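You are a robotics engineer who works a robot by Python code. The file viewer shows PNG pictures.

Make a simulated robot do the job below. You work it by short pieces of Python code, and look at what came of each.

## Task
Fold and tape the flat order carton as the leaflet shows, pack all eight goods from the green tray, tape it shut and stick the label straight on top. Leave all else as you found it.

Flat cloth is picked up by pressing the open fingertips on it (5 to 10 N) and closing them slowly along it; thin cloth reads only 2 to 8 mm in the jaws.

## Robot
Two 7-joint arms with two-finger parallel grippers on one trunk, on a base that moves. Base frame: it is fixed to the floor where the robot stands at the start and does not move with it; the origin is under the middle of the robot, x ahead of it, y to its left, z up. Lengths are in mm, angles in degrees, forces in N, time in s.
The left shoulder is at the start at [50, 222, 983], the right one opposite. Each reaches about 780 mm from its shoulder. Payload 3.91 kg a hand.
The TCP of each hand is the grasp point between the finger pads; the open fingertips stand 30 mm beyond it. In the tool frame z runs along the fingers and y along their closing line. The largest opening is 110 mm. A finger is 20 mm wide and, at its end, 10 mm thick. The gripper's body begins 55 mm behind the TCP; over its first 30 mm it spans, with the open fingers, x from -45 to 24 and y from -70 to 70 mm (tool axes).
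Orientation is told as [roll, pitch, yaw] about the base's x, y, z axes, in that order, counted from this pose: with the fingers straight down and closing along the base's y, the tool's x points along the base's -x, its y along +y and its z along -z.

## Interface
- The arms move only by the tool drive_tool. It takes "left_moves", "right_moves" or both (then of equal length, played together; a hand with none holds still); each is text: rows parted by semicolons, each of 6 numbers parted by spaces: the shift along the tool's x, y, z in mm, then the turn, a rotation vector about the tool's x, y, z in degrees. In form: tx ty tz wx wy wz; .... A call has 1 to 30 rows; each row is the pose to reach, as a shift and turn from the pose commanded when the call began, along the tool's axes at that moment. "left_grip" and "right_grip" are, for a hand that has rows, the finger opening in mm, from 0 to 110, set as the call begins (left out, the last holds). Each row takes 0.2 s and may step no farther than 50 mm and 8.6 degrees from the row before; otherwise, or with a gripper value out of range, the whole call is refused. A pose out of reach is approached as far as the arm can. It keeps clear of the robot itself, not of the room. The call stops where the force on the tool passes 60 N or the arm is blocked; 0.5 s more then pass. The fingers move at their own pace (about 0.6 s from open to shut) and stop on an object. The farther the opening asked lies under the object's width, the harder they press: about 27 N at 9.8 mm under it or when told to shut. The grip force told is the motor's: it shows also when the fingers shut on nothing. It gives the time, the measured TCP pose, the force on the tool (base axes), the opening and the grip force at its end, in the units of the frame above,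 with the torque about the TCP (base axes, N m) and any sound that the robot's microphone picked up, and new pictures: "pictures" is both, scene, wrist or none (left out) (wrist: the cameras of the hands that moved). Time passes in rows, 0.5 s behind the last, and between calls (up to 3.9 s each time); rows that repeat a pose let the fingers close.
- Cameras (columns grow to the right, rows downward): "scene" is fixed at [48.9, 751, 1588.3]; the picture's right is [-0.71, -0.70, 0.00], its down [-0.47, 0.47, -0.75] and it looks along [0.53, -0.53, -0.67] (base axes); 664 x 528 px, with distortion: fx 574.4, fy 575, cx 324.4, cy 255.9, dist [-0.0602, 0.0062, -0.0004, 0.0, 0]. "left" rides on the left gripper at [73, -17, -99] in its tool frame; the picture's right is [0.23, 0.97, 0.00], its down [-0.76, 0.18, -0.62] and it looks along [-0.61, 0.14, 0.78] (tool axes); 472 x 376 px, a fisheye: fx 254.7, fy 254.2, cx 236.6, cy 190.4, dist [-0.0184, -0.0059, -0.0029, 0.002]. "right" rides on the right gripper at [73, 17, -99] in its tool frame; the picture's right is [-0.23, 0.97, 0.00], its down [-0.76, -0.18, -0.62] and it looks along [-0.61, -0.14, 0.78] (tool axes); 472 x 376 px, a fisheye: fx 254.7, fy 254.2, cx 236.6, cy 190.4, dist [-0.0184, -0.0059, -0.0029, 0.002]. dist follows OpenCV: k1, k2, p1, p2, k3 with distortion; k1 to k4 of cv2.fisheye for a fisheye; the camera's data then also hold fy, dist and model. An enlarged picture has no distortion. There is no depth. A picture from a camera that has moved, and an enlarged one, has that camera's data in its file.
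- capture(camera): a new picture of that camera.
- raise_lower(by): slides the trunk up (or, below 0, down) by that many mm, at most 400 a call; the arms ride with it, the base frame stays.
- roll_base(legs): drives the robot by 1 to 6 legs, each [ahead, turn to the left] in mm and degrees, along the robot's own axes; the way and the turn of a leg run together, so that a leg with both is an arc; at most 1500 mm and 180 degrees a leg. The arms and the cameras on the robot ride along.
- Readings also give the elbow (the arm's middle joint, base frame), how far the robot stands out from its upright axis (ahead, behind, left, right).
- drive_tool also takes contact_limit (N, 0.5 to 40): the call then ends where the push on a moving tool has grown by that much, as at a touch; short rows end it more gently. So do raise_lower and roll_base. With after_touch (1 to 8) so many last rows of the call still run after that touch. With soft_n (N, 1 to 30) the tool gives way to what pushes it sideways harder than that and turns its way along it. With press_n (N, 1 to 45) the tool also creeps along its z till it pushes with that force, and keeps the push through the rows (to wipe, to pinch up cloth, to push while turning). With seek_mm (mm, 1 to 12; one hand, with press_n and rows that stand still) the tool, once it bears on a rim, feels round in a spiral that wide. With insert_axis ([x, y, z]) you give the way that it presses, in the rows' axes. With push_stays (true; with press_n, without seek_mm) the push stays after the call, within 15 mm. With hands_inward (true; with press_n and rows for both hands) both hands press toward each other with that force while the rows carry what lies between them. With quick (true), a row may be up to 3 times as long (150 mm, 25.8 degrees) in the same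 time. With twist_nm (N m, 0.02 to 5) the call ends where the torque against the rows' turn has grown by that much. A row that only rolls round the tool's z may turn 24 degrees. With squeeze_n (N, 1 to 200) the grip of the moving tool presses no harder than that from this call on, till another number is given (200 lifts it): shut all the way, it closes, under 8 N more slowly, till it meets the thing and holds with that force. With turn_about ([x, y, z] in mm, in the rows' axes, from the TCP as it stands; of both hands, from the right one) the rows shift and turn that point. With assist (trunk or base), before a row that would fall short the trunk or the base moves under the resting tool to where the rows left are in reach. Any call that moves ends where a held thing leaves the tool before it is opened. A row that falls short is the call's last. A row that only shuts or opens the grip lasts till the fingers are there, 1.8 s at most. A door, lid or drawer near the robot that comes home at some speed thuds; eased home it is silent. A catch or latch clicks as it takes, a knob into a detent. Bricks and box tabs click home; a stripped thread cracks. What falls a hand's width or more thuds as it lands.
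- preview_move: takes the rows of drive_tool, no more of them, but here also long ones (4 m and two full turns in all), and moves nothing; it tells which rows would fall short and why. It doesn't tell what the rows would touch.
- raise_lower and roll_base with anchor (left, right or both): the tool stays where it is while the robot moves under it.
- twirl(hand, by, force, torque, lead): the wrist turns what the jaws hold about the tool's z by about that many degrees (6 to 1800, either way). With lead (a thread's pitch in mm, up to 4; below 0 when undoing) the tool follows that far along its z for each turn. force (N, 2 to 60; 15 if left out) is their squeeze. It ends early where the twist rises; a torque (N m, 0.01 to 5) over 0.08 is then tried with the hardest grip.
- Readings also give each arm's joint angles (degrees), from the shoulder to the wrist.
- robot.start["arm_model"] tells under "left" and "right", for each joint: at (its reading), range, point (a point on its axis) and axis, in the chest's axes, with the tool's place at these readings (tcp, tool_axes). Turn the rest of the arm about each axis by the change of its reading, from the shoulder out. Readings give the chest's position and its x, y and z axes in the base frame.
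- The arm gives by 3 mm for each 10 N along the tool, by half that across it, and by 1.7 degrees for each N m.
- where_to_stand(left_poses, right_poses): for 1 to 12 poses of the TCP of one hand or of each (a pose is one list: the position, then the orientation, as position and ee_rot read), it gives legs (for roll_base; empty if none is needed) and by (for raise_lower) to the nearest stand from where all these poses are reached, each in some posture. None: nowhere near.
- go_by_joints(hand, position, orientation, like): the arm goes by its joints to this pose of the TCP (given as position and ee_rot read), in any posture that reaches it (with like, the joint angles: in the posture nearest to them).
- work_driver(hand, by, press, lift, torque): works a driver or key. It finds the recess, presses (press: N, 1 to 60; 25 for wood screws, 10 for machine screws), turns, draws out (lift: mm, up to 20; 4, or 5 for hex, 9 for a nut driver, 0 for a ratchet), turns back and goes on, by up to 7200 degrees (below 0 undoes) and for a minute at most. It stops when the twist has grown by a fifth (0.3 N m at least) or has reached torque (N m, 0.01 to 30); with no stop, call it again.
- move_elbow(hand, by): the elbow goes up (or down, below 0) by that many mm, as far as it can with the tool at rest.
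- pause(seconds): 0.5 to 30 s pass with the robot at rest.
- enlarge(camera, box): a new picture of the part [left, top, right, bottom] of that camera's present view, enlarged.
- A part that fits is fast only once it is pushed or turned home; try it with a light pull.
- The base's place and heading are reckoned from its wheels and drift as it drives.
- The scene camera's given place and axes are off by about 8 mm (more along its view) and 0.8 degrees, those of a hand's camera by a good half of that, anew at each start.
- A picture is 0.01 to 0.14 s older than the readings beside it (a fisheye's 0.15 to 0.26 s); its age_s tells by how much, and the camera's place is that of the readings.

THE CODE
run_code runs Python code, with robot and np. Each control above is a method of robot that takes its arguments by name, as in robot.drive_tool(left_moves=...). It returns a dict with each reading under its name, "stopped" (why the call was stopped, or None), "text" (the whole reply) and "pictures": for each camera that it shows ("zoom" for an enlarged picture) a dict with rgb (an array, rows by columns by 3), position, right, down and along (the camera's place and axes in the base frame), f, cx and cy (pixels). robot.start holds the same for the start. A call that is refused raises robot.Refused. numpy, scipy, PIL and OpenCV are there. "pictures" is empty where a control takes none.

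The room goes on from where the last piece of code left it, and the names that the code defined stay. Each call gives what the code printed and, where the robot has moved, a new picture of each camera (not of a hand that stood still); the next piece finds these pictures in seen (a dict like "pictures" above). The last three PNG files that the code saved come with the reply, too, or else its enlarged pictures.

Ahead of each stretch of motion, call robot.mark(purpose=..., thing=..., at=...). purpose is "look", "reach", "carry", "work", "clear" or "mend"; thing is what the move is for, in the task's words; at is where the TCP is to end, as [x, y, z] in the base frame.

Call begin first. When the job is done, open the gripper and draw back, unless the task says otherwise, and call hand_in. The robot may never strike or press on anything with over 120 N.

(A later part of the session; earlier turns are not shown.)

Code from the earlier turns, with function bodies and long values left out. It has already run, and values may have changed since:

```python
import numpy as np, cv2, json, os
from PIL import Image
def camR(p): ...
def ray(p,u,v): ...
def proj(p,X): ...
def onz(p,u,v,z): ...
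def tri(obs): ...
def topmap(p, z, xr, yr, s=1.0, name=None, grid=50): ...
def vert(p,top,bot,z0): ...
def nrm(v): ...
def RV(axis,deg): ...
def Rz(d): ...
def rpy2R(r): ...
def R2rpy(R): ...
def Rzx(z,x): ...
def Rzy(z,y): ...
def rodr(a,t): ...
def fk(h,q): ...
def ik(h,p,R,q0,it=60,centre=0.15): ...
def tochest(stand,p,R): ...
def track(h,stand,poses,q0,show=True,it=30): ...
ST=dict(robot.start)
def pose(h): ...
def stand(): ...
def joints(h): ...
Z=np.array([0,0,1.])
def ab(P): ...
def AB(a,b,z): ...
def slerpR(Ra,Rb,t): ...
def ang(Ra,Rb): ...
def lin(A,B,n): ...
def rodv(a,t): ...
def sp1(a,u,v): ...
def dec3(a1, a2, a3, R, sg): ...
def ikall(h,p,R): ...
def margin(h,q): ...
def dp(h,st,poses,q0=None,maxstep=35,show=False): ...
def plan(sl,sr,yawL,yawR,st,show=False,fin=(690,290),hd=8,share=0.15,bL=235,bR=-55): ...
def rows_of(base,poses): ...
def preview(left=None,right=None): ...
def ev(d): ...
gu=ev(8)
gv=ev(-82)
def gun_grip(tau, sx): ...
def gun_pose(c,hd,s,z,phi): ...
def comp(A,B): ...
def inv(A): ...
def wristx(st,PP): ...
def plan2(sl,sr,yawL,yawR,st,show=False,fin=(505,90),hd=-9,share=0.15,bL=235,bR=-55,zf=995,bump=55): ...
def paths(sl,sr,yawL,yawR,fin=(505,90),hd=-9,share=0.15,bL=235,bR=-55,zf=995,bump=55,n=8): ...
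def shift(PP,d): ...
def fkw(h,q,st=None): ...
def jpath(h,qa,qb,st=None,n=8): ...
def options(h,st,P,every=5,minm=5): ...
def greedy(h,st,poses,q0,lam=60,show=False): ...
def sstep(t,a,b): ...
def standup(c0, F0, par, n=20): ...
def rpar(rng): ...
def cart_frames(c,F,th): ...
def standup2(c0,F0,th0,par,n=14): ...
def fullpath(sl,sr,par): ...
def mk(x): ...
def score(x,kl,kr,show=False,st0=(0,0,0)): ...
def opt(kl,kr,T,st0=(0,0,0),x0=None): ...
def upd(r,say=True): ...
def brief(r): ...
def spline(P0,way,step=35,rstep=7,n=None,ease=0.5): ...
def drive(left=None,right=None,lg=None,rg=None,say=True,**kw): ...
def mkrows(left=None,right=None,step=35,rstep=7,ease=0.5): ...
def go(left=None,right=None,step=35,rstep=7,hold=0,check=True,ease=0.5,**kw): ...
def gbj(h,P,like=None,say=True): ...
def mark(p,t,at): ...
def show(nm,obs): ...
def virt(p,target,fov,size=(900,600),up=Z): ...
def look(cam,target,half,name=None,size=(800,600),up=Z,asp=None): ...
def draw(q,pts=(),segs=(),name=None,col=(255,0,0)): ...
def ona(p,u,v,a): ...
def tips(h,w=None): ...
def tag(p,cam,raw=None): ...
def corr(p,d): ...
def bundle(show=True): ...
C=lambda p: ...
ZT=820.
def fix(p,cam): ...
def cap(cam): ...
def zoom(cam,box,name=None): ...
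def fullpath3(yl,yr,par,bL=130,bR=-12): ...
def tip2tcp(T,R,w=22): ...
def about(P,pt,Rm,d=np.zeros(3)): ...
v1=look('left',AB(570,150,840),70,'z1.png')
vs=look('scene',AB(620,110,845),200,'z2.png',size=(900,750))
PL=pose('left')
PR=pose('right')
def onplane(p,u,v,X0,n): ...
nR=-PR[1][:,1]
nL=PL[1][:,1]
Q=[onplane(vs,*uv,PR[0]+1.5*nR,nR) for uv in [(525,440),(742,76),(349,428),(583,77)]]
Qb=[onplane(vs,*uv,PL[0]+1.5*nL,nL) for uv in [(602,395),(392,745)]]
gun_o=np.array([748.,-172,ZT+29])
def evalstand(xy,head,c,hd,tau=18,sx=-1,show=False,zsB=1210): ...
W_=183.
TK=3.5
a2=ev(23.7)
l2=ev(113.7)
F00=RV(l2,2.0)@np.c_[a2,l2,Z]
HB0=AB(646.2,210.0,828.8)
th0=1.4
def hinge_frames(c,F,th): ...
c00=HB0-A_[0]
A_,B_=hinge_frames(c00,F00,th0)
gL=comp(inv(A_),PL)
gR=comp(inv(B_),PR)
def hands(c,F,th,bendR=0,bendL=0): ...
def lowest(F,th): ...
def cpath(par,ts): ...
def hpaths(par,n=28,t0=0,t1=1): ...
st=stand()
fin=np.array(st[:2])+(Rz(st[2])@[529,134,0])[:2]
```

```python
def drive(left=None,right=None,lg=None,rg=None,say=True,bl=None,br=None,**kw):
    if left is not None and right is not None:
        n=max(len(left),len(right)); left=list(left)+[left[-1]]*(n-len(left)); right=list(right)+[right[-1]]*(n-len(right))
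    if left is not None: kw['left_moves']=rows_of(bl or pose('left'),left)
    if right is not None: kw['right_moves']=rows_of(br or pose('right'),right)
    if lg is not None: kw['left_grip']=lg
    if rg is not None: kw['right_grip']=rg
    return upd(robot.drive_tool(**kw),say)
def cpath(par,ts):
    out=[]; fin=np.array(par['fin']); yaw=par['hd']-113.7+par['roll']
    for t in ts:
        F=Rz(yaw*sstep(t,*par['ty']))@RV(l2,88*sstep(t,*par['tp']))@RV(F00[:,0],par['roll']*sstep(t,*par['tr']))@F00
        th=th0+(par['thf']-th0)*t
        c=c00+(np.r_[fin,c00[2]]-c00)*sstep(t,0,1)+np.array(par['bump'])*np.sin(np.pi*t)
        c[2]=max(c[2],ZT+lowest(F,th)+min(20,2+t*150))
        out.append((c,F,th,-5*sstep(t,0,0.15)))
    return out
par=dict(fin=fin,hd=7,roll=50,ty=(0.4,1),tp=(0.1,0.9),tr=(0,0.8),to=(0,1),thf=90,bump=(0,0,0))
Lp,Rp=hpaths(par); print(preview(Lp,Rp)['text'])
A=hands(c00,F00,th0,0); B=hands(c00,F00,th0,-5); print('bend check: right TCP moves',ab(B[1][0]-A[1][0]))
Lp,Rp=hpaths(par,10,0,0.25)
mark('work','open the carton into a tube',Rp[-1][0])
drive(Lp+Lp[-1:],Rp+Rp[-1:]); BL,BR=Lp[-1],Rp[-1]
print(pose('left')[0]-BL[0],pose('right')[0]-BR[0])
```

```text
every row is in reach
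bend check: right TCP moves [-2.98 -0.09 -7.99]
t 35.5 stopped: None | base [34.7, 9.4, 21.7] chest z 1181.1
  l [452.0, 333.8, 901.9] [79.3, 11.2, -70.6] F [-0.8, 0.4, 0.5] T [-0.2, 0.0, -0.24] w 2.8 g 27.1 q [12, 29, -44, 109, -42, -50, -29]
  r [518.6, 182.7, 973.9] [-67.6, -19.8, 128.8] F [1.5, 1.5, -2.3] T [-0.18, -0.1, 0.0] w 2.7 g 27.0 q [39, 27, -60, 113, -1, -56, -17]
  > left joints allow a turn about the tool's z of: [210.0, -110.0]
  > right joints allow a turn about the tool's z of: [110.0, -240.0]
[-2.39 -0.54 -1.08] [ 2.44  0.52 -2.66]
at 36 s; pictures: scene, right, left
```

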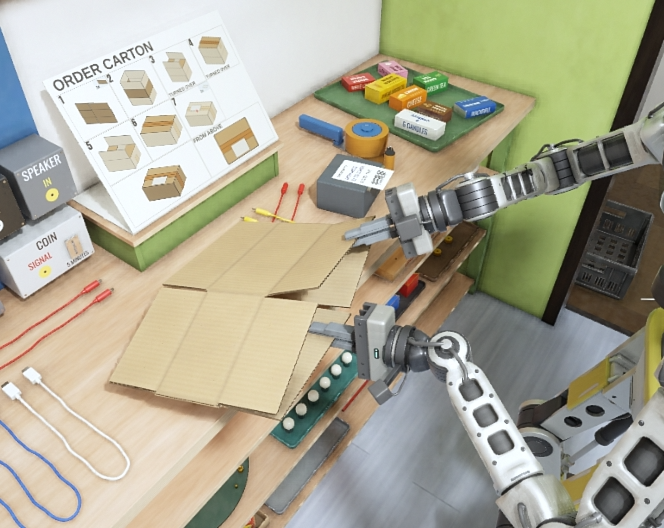

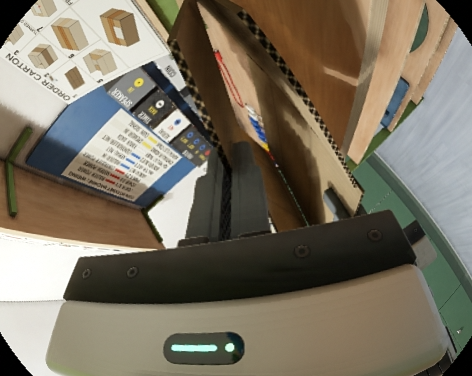

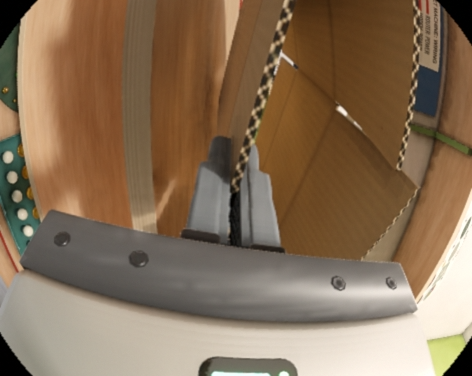

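```python
LI=261.; HW=110.; FLL=92.; FLS=87.5
def carton_segs(c,F,th,top=(0,0,0,0),bot=(0,0,0,0),flaps=(True,True)):
    """walls: 0 left/bottom long, 1 right/top long, 2 short at +l, 3 short at -l; angles: inward fold"""
    t,l,s=F.T; wd=np.cos(np.radians(th))*l-np.sin(np.radians(th))*s; w=W_*wd-TK*s; segs=[]
    ns=np.cross(t,wd); ns=ns*np.sign(ns@l+1e-9)
    walls=[(c+w/2,l,LI,s,FLL),(c-w/2,l,LI,-s,FLL),(c+l*(LI+3)/2,wd,W_,-ns,FLS),(c-l*(LI+3)/2,wd,W_,ns,FLS)]
    for i,(m,d,ln,inw,fl) in enumerate(walls):
        P=[m+d*ln/2*a+t*HW/2*b for a,b in ((1,1),(1,-1),(-1,-1),(-1,1))]; segs+=[(P[k],P[(k+1)%4]) for k in range(4)]
        for sg,an,on in ((-1,top[i],flaps[0]),(1,bot[i],flaps[1])):
            if not on: continue
            h=m+t*sg*HW/2; f=sg*t*np.cos(np.radians(an))+inw*np.sin(np.radians(an)); e=d*(ln/2-2.5)
            segs+=[(h+e,h+e+f*fl),(h+e+f*fl,h-e+f*fl),(h-e+f*fl,h-e)]
    return segs
c,F,th,bd=cpath(par,[0.25])[0]
vs=look('scene',c,300,size=(900,750)); draw(vs,segs=carton_segs(c,F,th,top=(0,-16,0,0)),name='z1.png');
```

```text
at 36 s; pictures: z1.png
```

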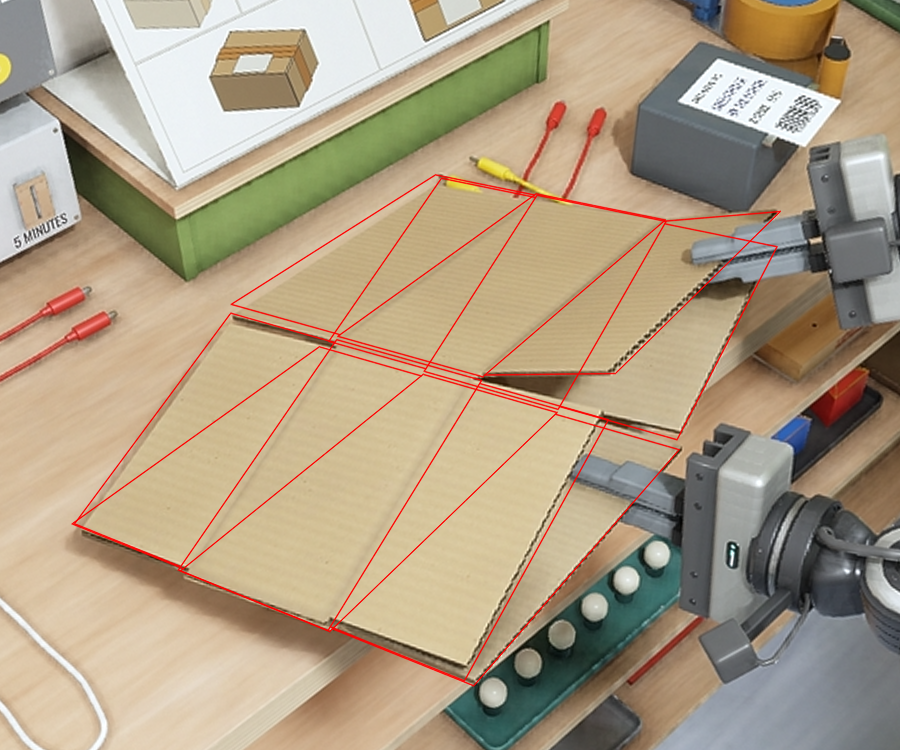

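```python
Lp,Rp=hpaths(par,13,0.25,0.62)
mark('work','open the carton into a tube',Rp[-1][0])
drive(Lp,Rp); BL,BR=Lp[-1],Rp[-1]
print(pose('left')[0]-BL[0],pose('right')[0]-BR[0])
c,F,th,bd=cpath(par,[0.62])[0]
vs=look('scene',c,300,size=(900,750)); draw(vs,segs=carton_segs(c,F,th,top=(0,-16,0,0)),name='z1.png');
Lp,Rp=hpaths(par,14,0.62,1); print(preview(Lp,Rp)['text'])
```

```text
t 38.8 stopped: None | base [34.7, 9.4, 21.7] chest z 1184.0
  l [402.2, 368.9, 1113.5] [18.5, 14.9, -124.8] F [1.5, -1.4, 2.5] T [-0.15, -0.08, -0.14] w 2.8 g 27.2 q [68, 43, -41, 111, 70, -108, -97]
  r [481.6, 195.1, 1161.8] [-2.6, -35.8, 55.9] F [-0.9, 1.1, -2.7] T [-0.35, -0.01, 0.16] w 2.7 g 27.5 q [74, 8, -44, 102, 50, -109, 34]
  > left joints allow a turn about the tool's z of: [80.0, -270.0]
  > right joints allow a turn about the tool's z of: [140.0, -220.0]
[ 2.34 -1.84  1.21] [-0.98 -0.1   1.37]
every row is in reach
at 39 s; pictures: scene, right, left, z1.png
```

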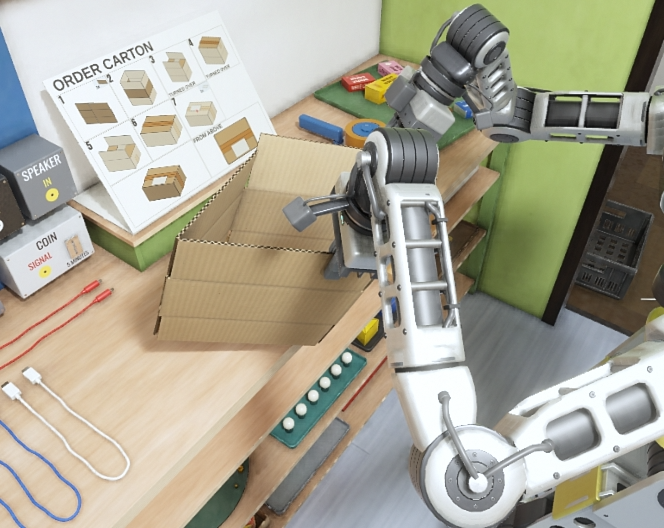

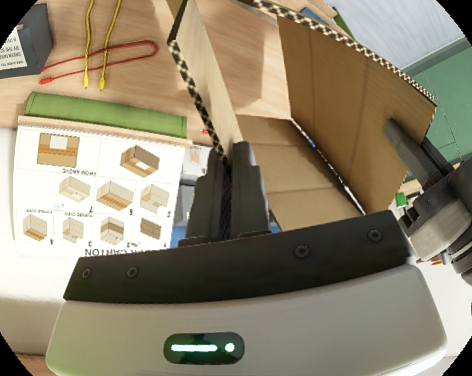

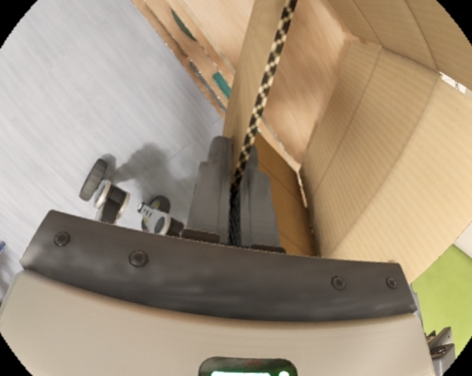

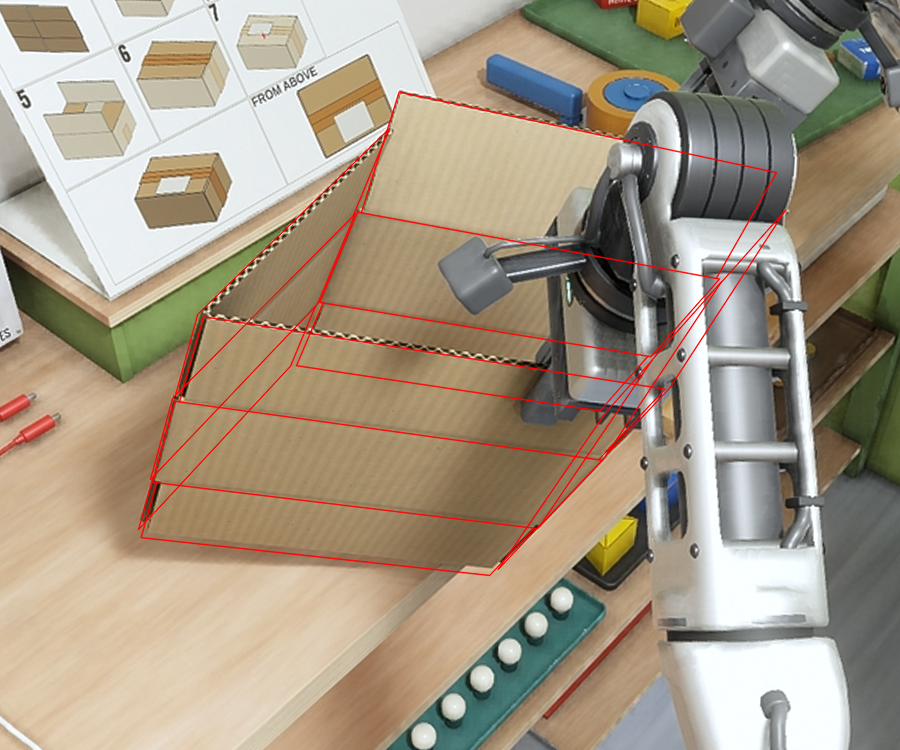

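```python
zl=zoom('right',[10,120,190,265]); Image.fromarray(cv2.resize(zl['rgb'][::-1,::-1],None,fx=2,fy=2,interpolation=cv2.INTER_CUBIC)).save('z1.png')
zk=zoom('right',[0,0,190,130]); topmap(zk,822,(580,960),(-60,450),0.7,'z2.png',50)
mark('work','open the carton into a tube',Rp[-1][0])
drive(Lp+Lp[-1:]*2,Rp+Rp[-1:]*2); BL,BR=Lp[-1],Rp[-1]
print(pose('left')[0]-BL[0],pose('right')[0]-BR[0])
c,F,th,bd=cpath(par,[1.0])[0]
vs=look('scene',c,300,size=(900,750)); draw(vs,segs=carton_segs(c,F,th,top=(0,-16,0,0)),name='z3.png');
```

```text
t 42.0 stopped: None | base [34.7, 9.4, 21.7] chest z 1181.9
  l [399.6, 412.5, 1119.3] [0.3, -1.9, -172.7] F [1.4, -4.9, 1.6] T [-0.36, 0.0, -0.04] w 2.8 g 27.4 q [102, 44, -83, 85, 98, -107, -152]
  r [447.4, 203.4, 1138.9] [17.9, -18.2, 0.5] F [-1.8, 4.6, -3.1] T [0.01, 0.04, 0.23] w 2.7 g 26.5 q [92, 12, -68, 98, 73, -99, 99]
  > left_mean force: [2.4, -4.53, 1.26]
  > right_mean force: [-2.11, 4.68, -2.77]
  > left joints allow a turn about the tool's z of: [20.0, -320.0]
  > right joints allow a turn about the tool's z of: [80.0, -270.0]
[-0.65  0.4  -0.74] [-0.01  0.15  1.39]
at 42 s; pictures: scene, right, left, z1.png, z2.png, z3.png
```

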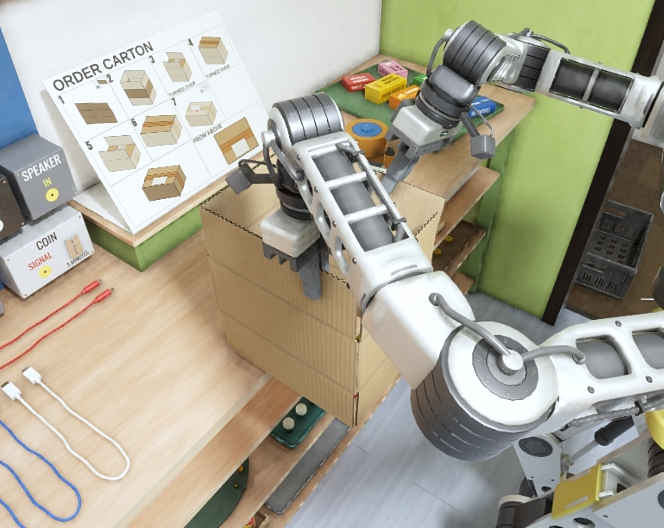

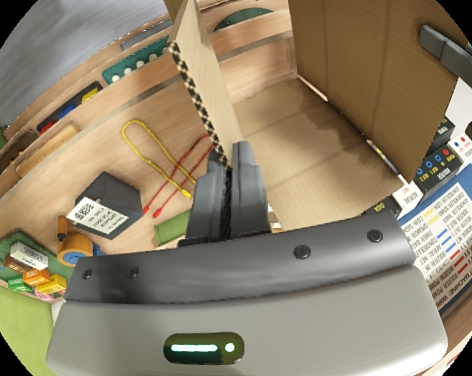

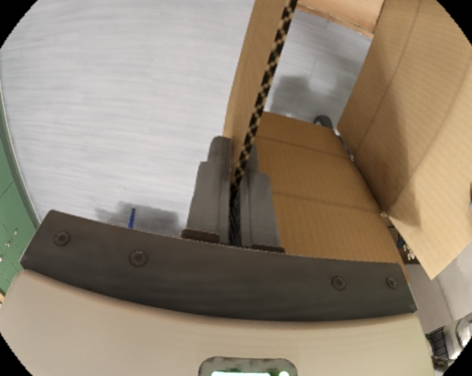

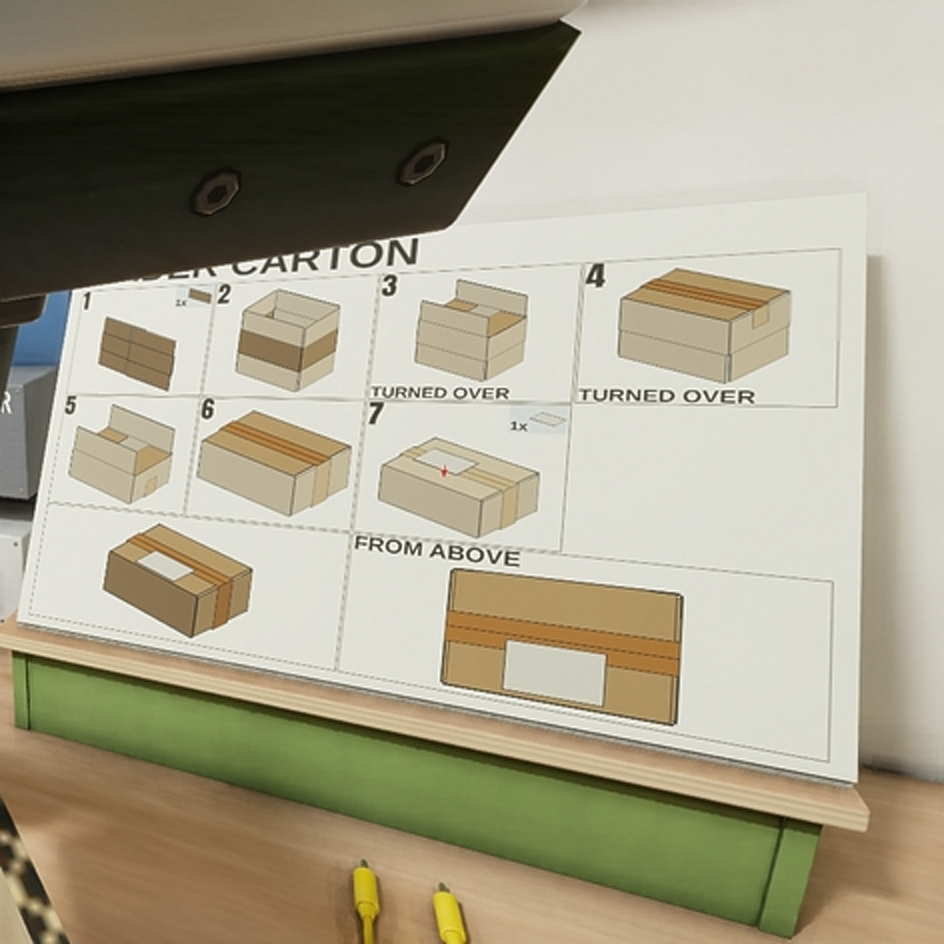

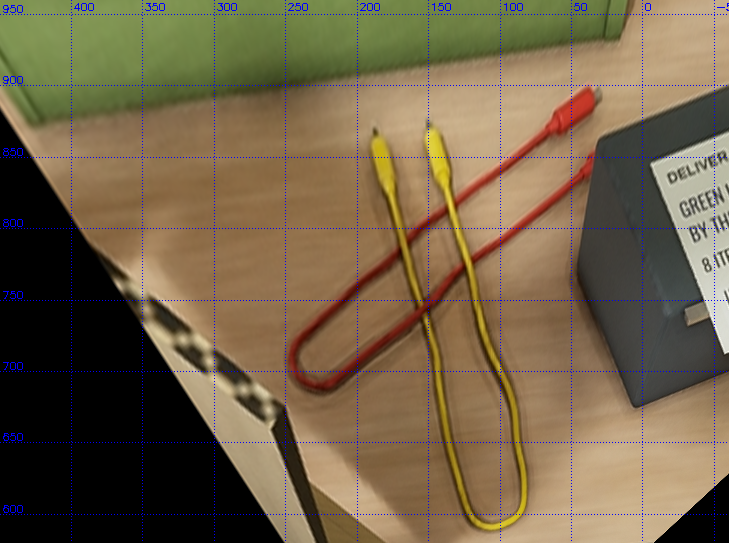

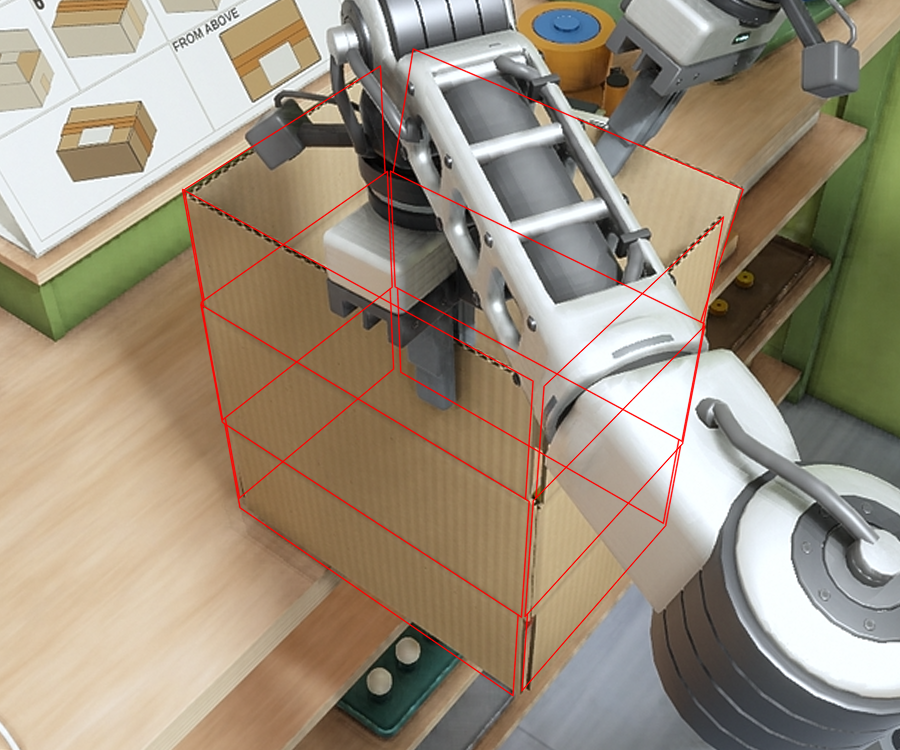

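```python
cS,FS=c.copy(),F.copy(); W_=181.7
def shear(F):
    fl=np.array(ST.get('left_mean force',ST['left_contact_force'])); fr=np.array(ST.get('right_mean force',ST['right_contact_force']))
    print('   left t,l,s',fl@F,' right',fr@F,' shear',round((fl-fr)@F[:,1]/2,2))
def skew(ths,c,F,bR=-5,bL=0):
    H=[hands(c,F,t,bR,bL) for t in ths]; return [h[0] for h in H],[h[1] for h in H]
Lp,Rp=skew([93,98,104,108,108,108],cS,FS)
mark('work','square the carton tube',Rp[-1][0])
print(preview(Lp,Rp)['text'])
drive(Lp,Rp); shear(FS); BL,BR=Lp[-1],Rp[-1]
Lp,Rp=skew([104,98,93,90,90,90,90],cS,FS)
drive(Lp,Rp,bl=BL,br=BR); shear(FS); BL,BR=Lp[-1],Rp[-1]
print(pose('left')[0]-BL[0],pose('right')[0]-BR[0])
```

```text
every row is in reach
t 43.4 stopped: None | base [34.7, 9.4, 21.7] chest z 1184.7
  l [373.9, 401.8, 1120.1] [-0.2, -1.9, -172.8] F [4.2, -3.6, 1.4] T [-0.37, 0.05, 0.0] w 2.8 g 26.6 q [104, 48, -85, 93, 101, -106, -148]
  r [474.3, 211.3, 1138.0] [16.7, -18.3, 1.1] F [-4.2, 4.8, -2.5] T [0.15, -0.11, 0.25] w 2.7 g 27.0 q [92, 11, -69, 91, 72, -98, 94]
  > left_mean force: [3.55, -4.59, 0.81]
  > right_mean force: [-3.52, 4.63, -2.55]
  > left joints allow a turn about the tool's z of: [20.0, -320.0]
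  > right joints allow a turn about the tool's z of: [80.0, -260.0]
   left t,l,s [-0.81  2.96  4.99]  right [ 2.55 -2.93 -5.02]  shear 2.95
t 44.9 stopped: None | base [34.7, 9.4, 21.7] chest z 1184.7
  l [400.4, 410.6, 1121.5] [-0.3, -2.0, -173.1] F [1.1, -4.0, 0.7] T [-0.43, 0.12, -0.15] w 2.8 g 27.6 q [103, 43, -86, 85, 99, -106, -152]
  r [447.7, 204.3, 1137.3] [16.6, -18.2, 0.6] F [-1.5, 4.8, -3.4] T [0.11, -0.1, 0.16] w 2.7 g 26.6 q [92, 12, -68, 97, 73, -100, 99]
  > left_mean force: [1.78, -4.9, 0.95]
  > right_mean force: [-1.55, 5.16, -2.5]
  > left joints allow a turn about the tool's z of: [20.0, -340.0]
  > right joints allow a turn about the tool's z of: [80.0, -270.0]
   left t,l,s [-0.95  1.17  5.08]  right [ 2.5  -0.91 -5.31]  shear 1.04
[ 0.07 -0.86  1.46] [ 0.37  0.41 -0.21]
at 45 s; pictures: scene
```

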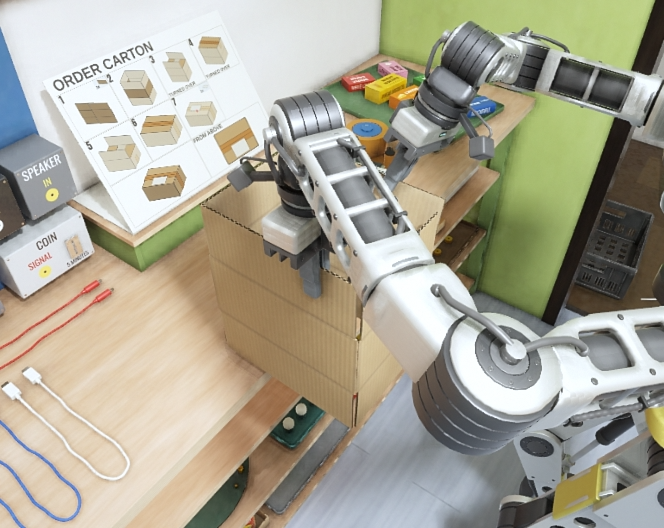

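```python
def closing(F,th):
    fl=np.array(ST['left_mean force']); fr=np.array(ST['right_mean force']); f=(fl-fr)/2@F; t=np.radians(th)
    print('   theta',th,'closing force',round(f[1]*np.sin(t)+f[2]*np.cos(t),2),'tension',round(-f[1]*np.cos(t)+f[2]*np.sin(t),2))
ths=[93,100,108,117,126,134,141,145,145,145,145]
H=[hands(cS+ev(7)*0,FS,t,b) for t,b in zip(ths,[-6,-7,-8,-9,-10,-10,-10,-10,-10,-10,-10])]; Lp=[h[0] for h in H]; Rp=[h[1] for h in H]
r=preview(Lp,Rp); print(r['text'])
if 'every row' in r['text']:
    mark('work','square the carton tube',Rp[-1][0])
    drive(Lp,Rp,bl=BL,br=BR); closing(FS,145); BL,BR=Lp[-1],Rp[-1]
    vs=look('scene',cS,300,size=(900,750)); draw(vs,segs=carton_segs(cS,FS,145,top=(0,-11,0,0)),name='z3.png');
```

```text
every row is in reach
t 47.2 stopped: None | base [34.7, 9.4, 21.7] chest z 1184.6
  l [332.9, 365.2, 1119.6] [-0.6, -1.4, -171.3] F [13.1, 0.4, 0.1] T [-0.21, 0.02, 0.58] w 4.6 g 27.4 q [104, 52, -84, 106, 104, -105, -136]
  r [510.9, 259.8, 1139.9] [11.2, -17.7, 4.0] F [-12.5, -0.7, -1.5] T [0.07, 0.22, 0.76] w 4.5 g 27.2 q [96, 0, -71, 67, 71, -96, 80]
  > left_mean force: [12.13, -0.02, -0.17]
  > right_mean force: [-11.8, -0.38, -1.64]
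  > left joints allow a turn about the tool's z of: [30.0, -310.0]
  > right joints allow a turn about the tool's z of: [100.0, -250.0]
   theta 145 closing force 5.78 tension 10.48
at 47 s; pictures: scene, right, left, z3.png
```

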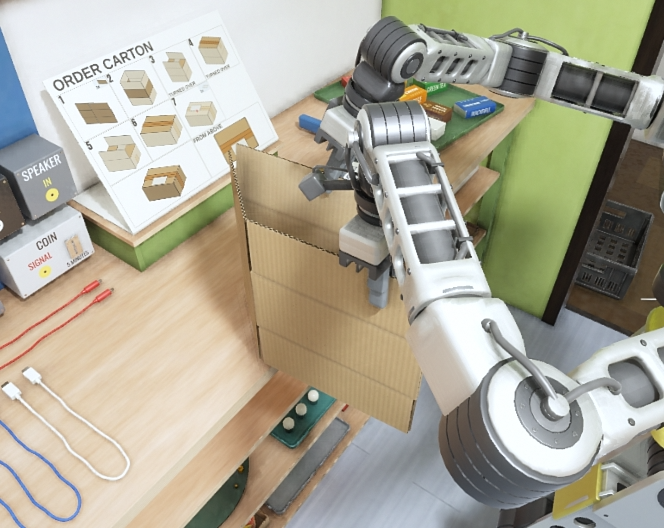

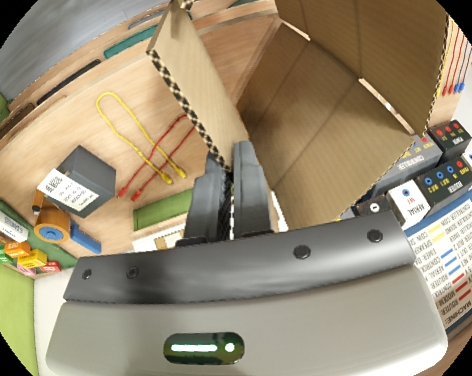

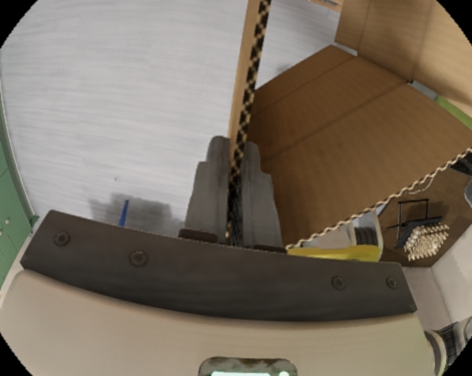

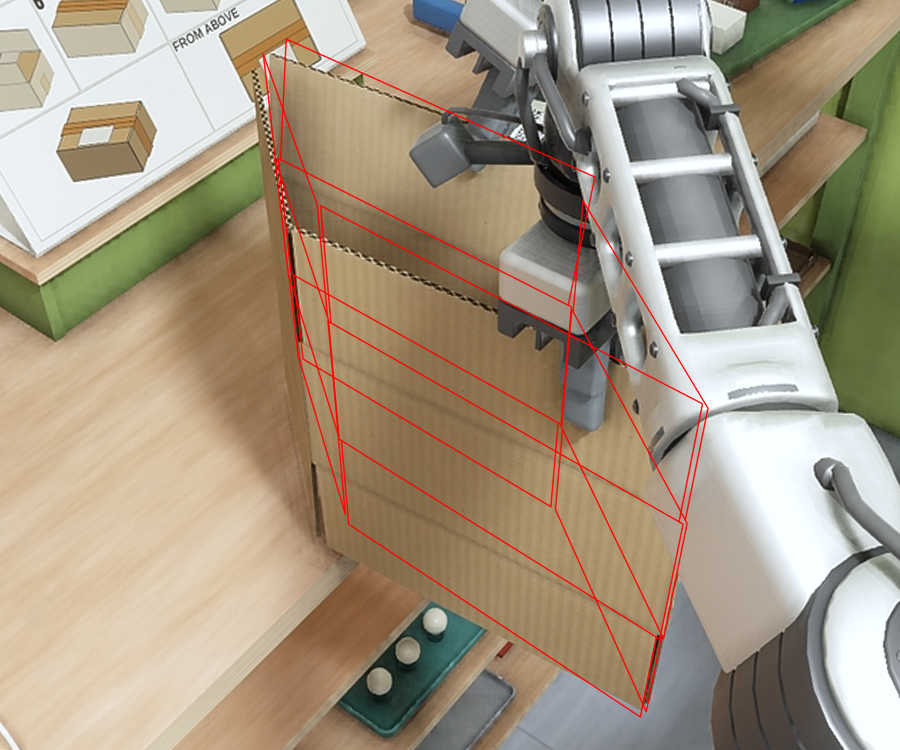

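```python
Lp,Rp=skew([140,132,124,117,112,112,112,112],cS,FS,-10)
mark('work','square the carton tube',Rp[-1][0])
drive(Lp,Rp,bl=BL,br=BR); closing(FS,112); BL,BR=Lp[-1],Rp[-1]
Lp,Rp=skew([107,100,94,90,90,90,90],cS,FS,-10)
drive(Lp,Rp,bl=BL,br=BR); closing(FS,90); BL,BR=Lp[-1],Rp[-1]
print(pose('left')[0]-BL[0],pose('right')[0]-BR[0])
vs=look('scene',cS,300,size=(900,750)); draw(vs,segs=carton_segs(cS,FS,90,top=(0,-11,0,0)),name='z3.png');
```

```text
t 48.9 stopped: None | base [34.7, 9.4, 21.7] chest z 1182.7
  l [365.4, 400.4, 1120.3] [-0.3, -1.8, -172.9] F [2.6, -4.3, 0.7] T [-0.39, 0.01, -0.13] w 3.0 g 26.5 q [104, 49, -86, 95, 102, -106, -147]
  r [478.2, 223.7, 1139.7] [11.6, -18.5, 2.5] F [-3.6, 4.5, -2.8] T [0.23, -0.01, 0.18] w 2.9 g 27.3 q [95, 7, -70, 84, 73, -100, 90]
  > left_mean force: [3.3, -4.11, 0.71]
  > right_mean force: [-2.99, 3.99, -2.1]
  > left joints allow a turn about the tool's z of: [20.0, -320.0]
  > right joints allow a turn about the tool's z of: [90.0, -260.0]
   theta 112 closing force 0.79 tension 5.07
t 50.4 stopped: None | base [34.7, 9.4, 21.7] chest z 1181.4
  l [401.2, 411.5, 1119.5] [-0.5, -1.9, -173.2] F [0.8, -2.9, 0.4] T [-0.25, -0.02, -0.16] w 3.0 g 26.6 q [104, 43, -86, 85, 99, -106, -152]
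  r [445.9, 212.3, 1139.9] [11.6, -18.3, 2.3] F [-0.1, 3.1, -1.2] T [0.14, 0.04, 0.19] w 2.9 g 26.6 q [97, 8, -73, 91, 77, -100, 98]
  > left_mean force: [0.64, -3.24, 0.17]
  > right_mean force: [-1.06, 3.63, -1.37]
  > left joints allow a turn about the tool's z of: [20.0, -330.0]
  > right joints allow a turn about the tool's z of: [80.0, -270.0]
   theta 90 closing force 0.43 tension 3.51
[ 0.87  0.04 -0.54] [-0.42  0.17  0.41]
at 50 s; pictures: scene, right, left, z3.png
```

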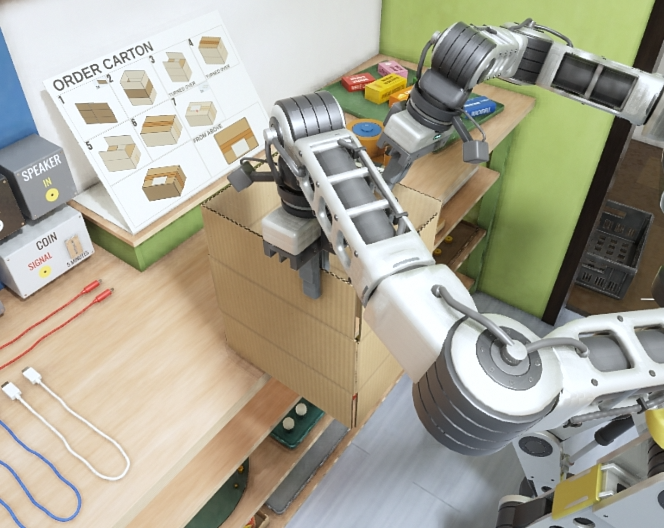

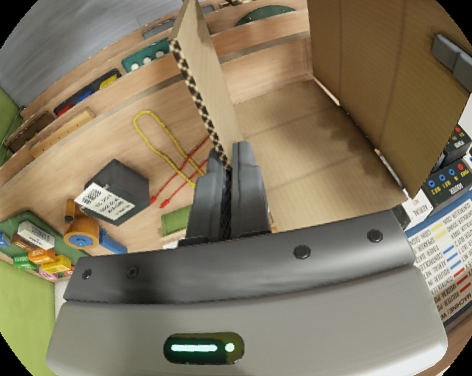

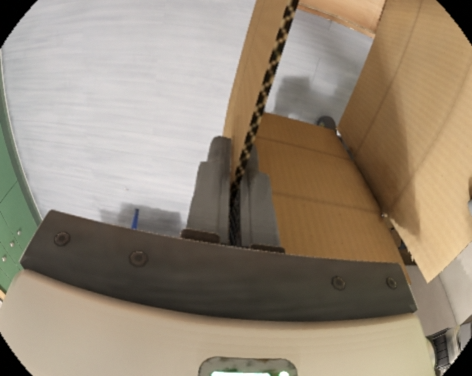

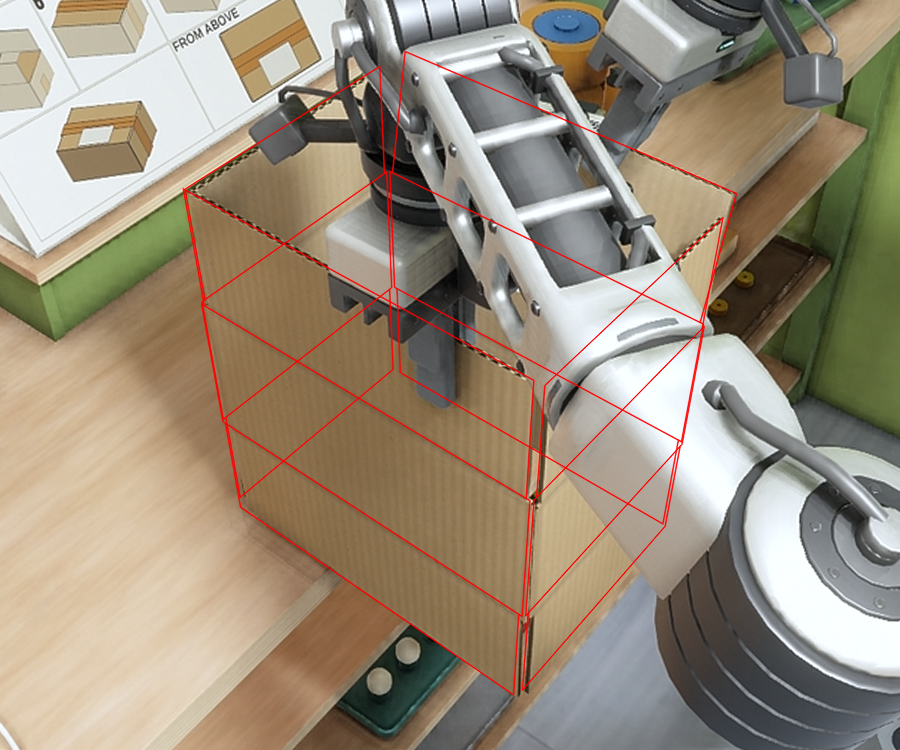

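```python
rel=comp(inv((np.array([*stand()[:2],0]),Rz(stand()[2]))),(cS,FS))
mark('carry','carton tube',pose('right')[0]+[200,40,-20])
upd(robot.roll_base(legs=[[212,-3]]))
# carton pose from the hands
def cart_from(th,bR,bL=0):
    hl,hr=hands(np.zeros(3),np.eye(3),th,bR,bL); Cl=comp(pose('left'),inv(hl)); Cr=comp(pose('right'),inv(hr))
    return (Cl[0]+Cr[0])/2,slerpR(Cl[1],Cr[1],0.5)
c,F=cart_from(90,-10); print(c,F,np.degrees(np.arctan2(F[1,1],F[0,1])))
vs=look('scene',c,300,size=(900,750)); draw(vs,segs=carton_segs(c,F,90,top=(0,-11,0,0)),name='z3.png');
```

```text
t 52.4 stopped: None | base [231.7, 80.7, 18.9] chest z 1181.8
  l [617.5, 463.5, 1119.6] [-0.5, -1.8, -176.2] F [0.8, -4.0, 0.1] T [-0.32, 0.08, -0.15] w 3.0 g 26.9 q [104, 43, -86, 85, 99, -106, -152]
  r [653.4, 263.6, 1139.1] [11.6, -18.4, -0.6] F [-1.4, 4.7, -1.9] T [0.14, -0.02, 0.12] w 2.9 g 27.4 q [97, 8, -73, 91, 77, -100, 98]
[691.84 377.59 987.93] [[-0.    1.    0.07]
 [ 0.01  0.07 -1.  ]
 [-1.   -0.   -0.01]] 3.8685725356317935
at 52 s; pictures: scene, right, left, z3.png
```

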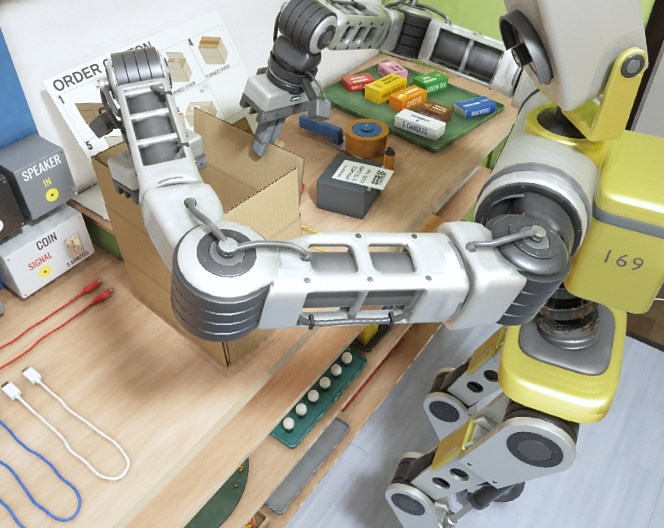

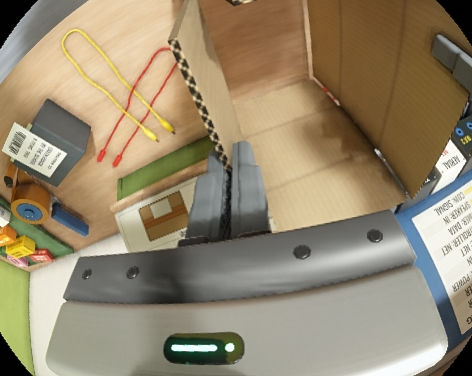

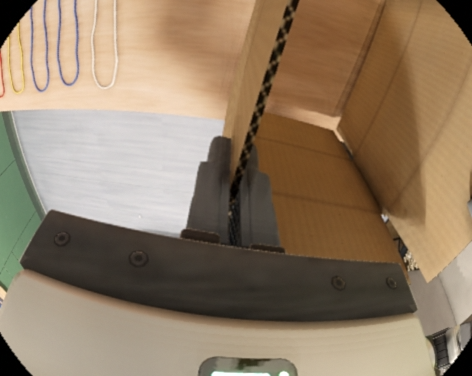

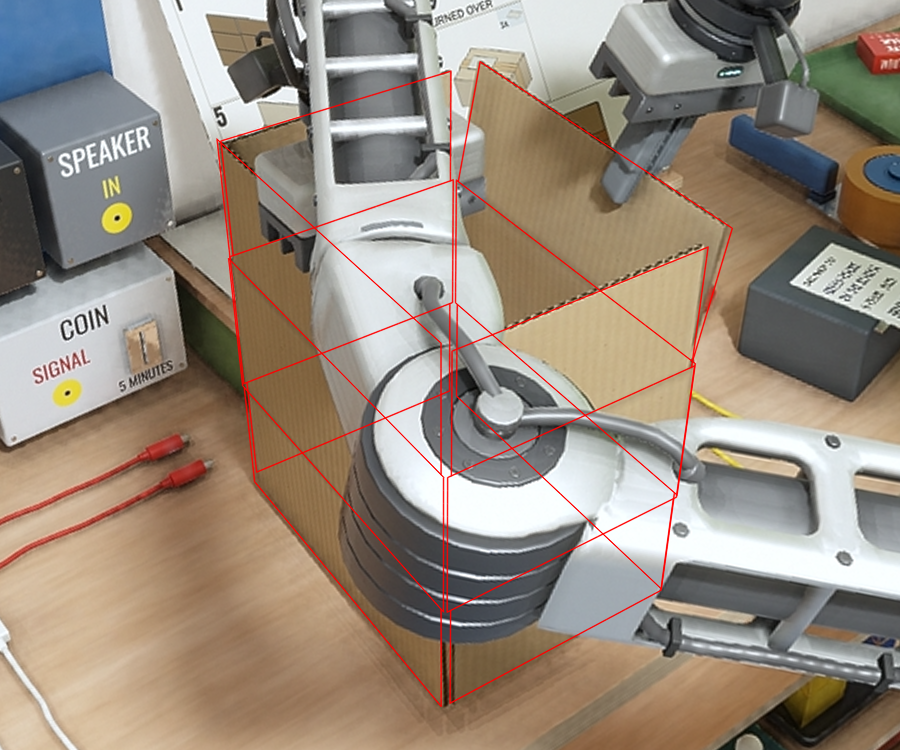

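```python
g1=look('right',[775,-185,860],55,'z1.png',size=(900,750)); g1b=look('right',[880,-190,860],190,'z2.png',size=(900,750))
hd=4.; Fd=np.c_[-Z,ev(hd),-ev(hd+90)]; cd=np.array([672,370,ZT+147.])
seq=[(c+(cd+Z*8-c)*t,slerpR(F,Fd,t),90+3*t,-10-5*t) for t in (0.2,0.5,0.8,1)]+[(cd+Z*z,Fd,93,-15) for z in (4,1,-1.5,-1.5,-1.5)]
H=[hands(*q) for q in seq]; Lp=[h[0] for h in H]; Rp=[h[1] for h in H]
mark('carry','carton tube',Rp[-1][0])
drive(Lp,Rp); BL,BR=Lp[-1],Rp[-1]; closing(Fd,93)
```

```text
t 54.2 stopped: None | base [232.2, 80.8, 18.9] chest z 1181.3
  l [592.8, 458.6, 1100.2] [0.0, -1.6, -176.0] F [-1.2, -1.6, 2.3] T [-0.06, -0.1, -0.17] w 3.0 g 27.4 q [101, 48, -86, 94, 99, -104, -148]
  r [637.2, 265.2, 1119.7] [6.9, -19.0, 0.8] F [-0.2, 0.6, -0.9] T [0.08, -0.18, 0.12] w 2.9 g 26.7 q [99, 7, -78, 92, 79, -100, 100]
  > left_mean force: [-1.41, -1.56, 3.41]
  > right_mean force: [-0.91, 0.56, -0.07]
  > left joints allow a turn about the tool's z of: [20.0, -320.0]
  > right joints allow a turn about the tool's z of: [70.0, -270.0]
   theta 93 closing force -0.38 tension 1.02
at 54 s; pictures: scene, right, left, z1.png, z2.png
```

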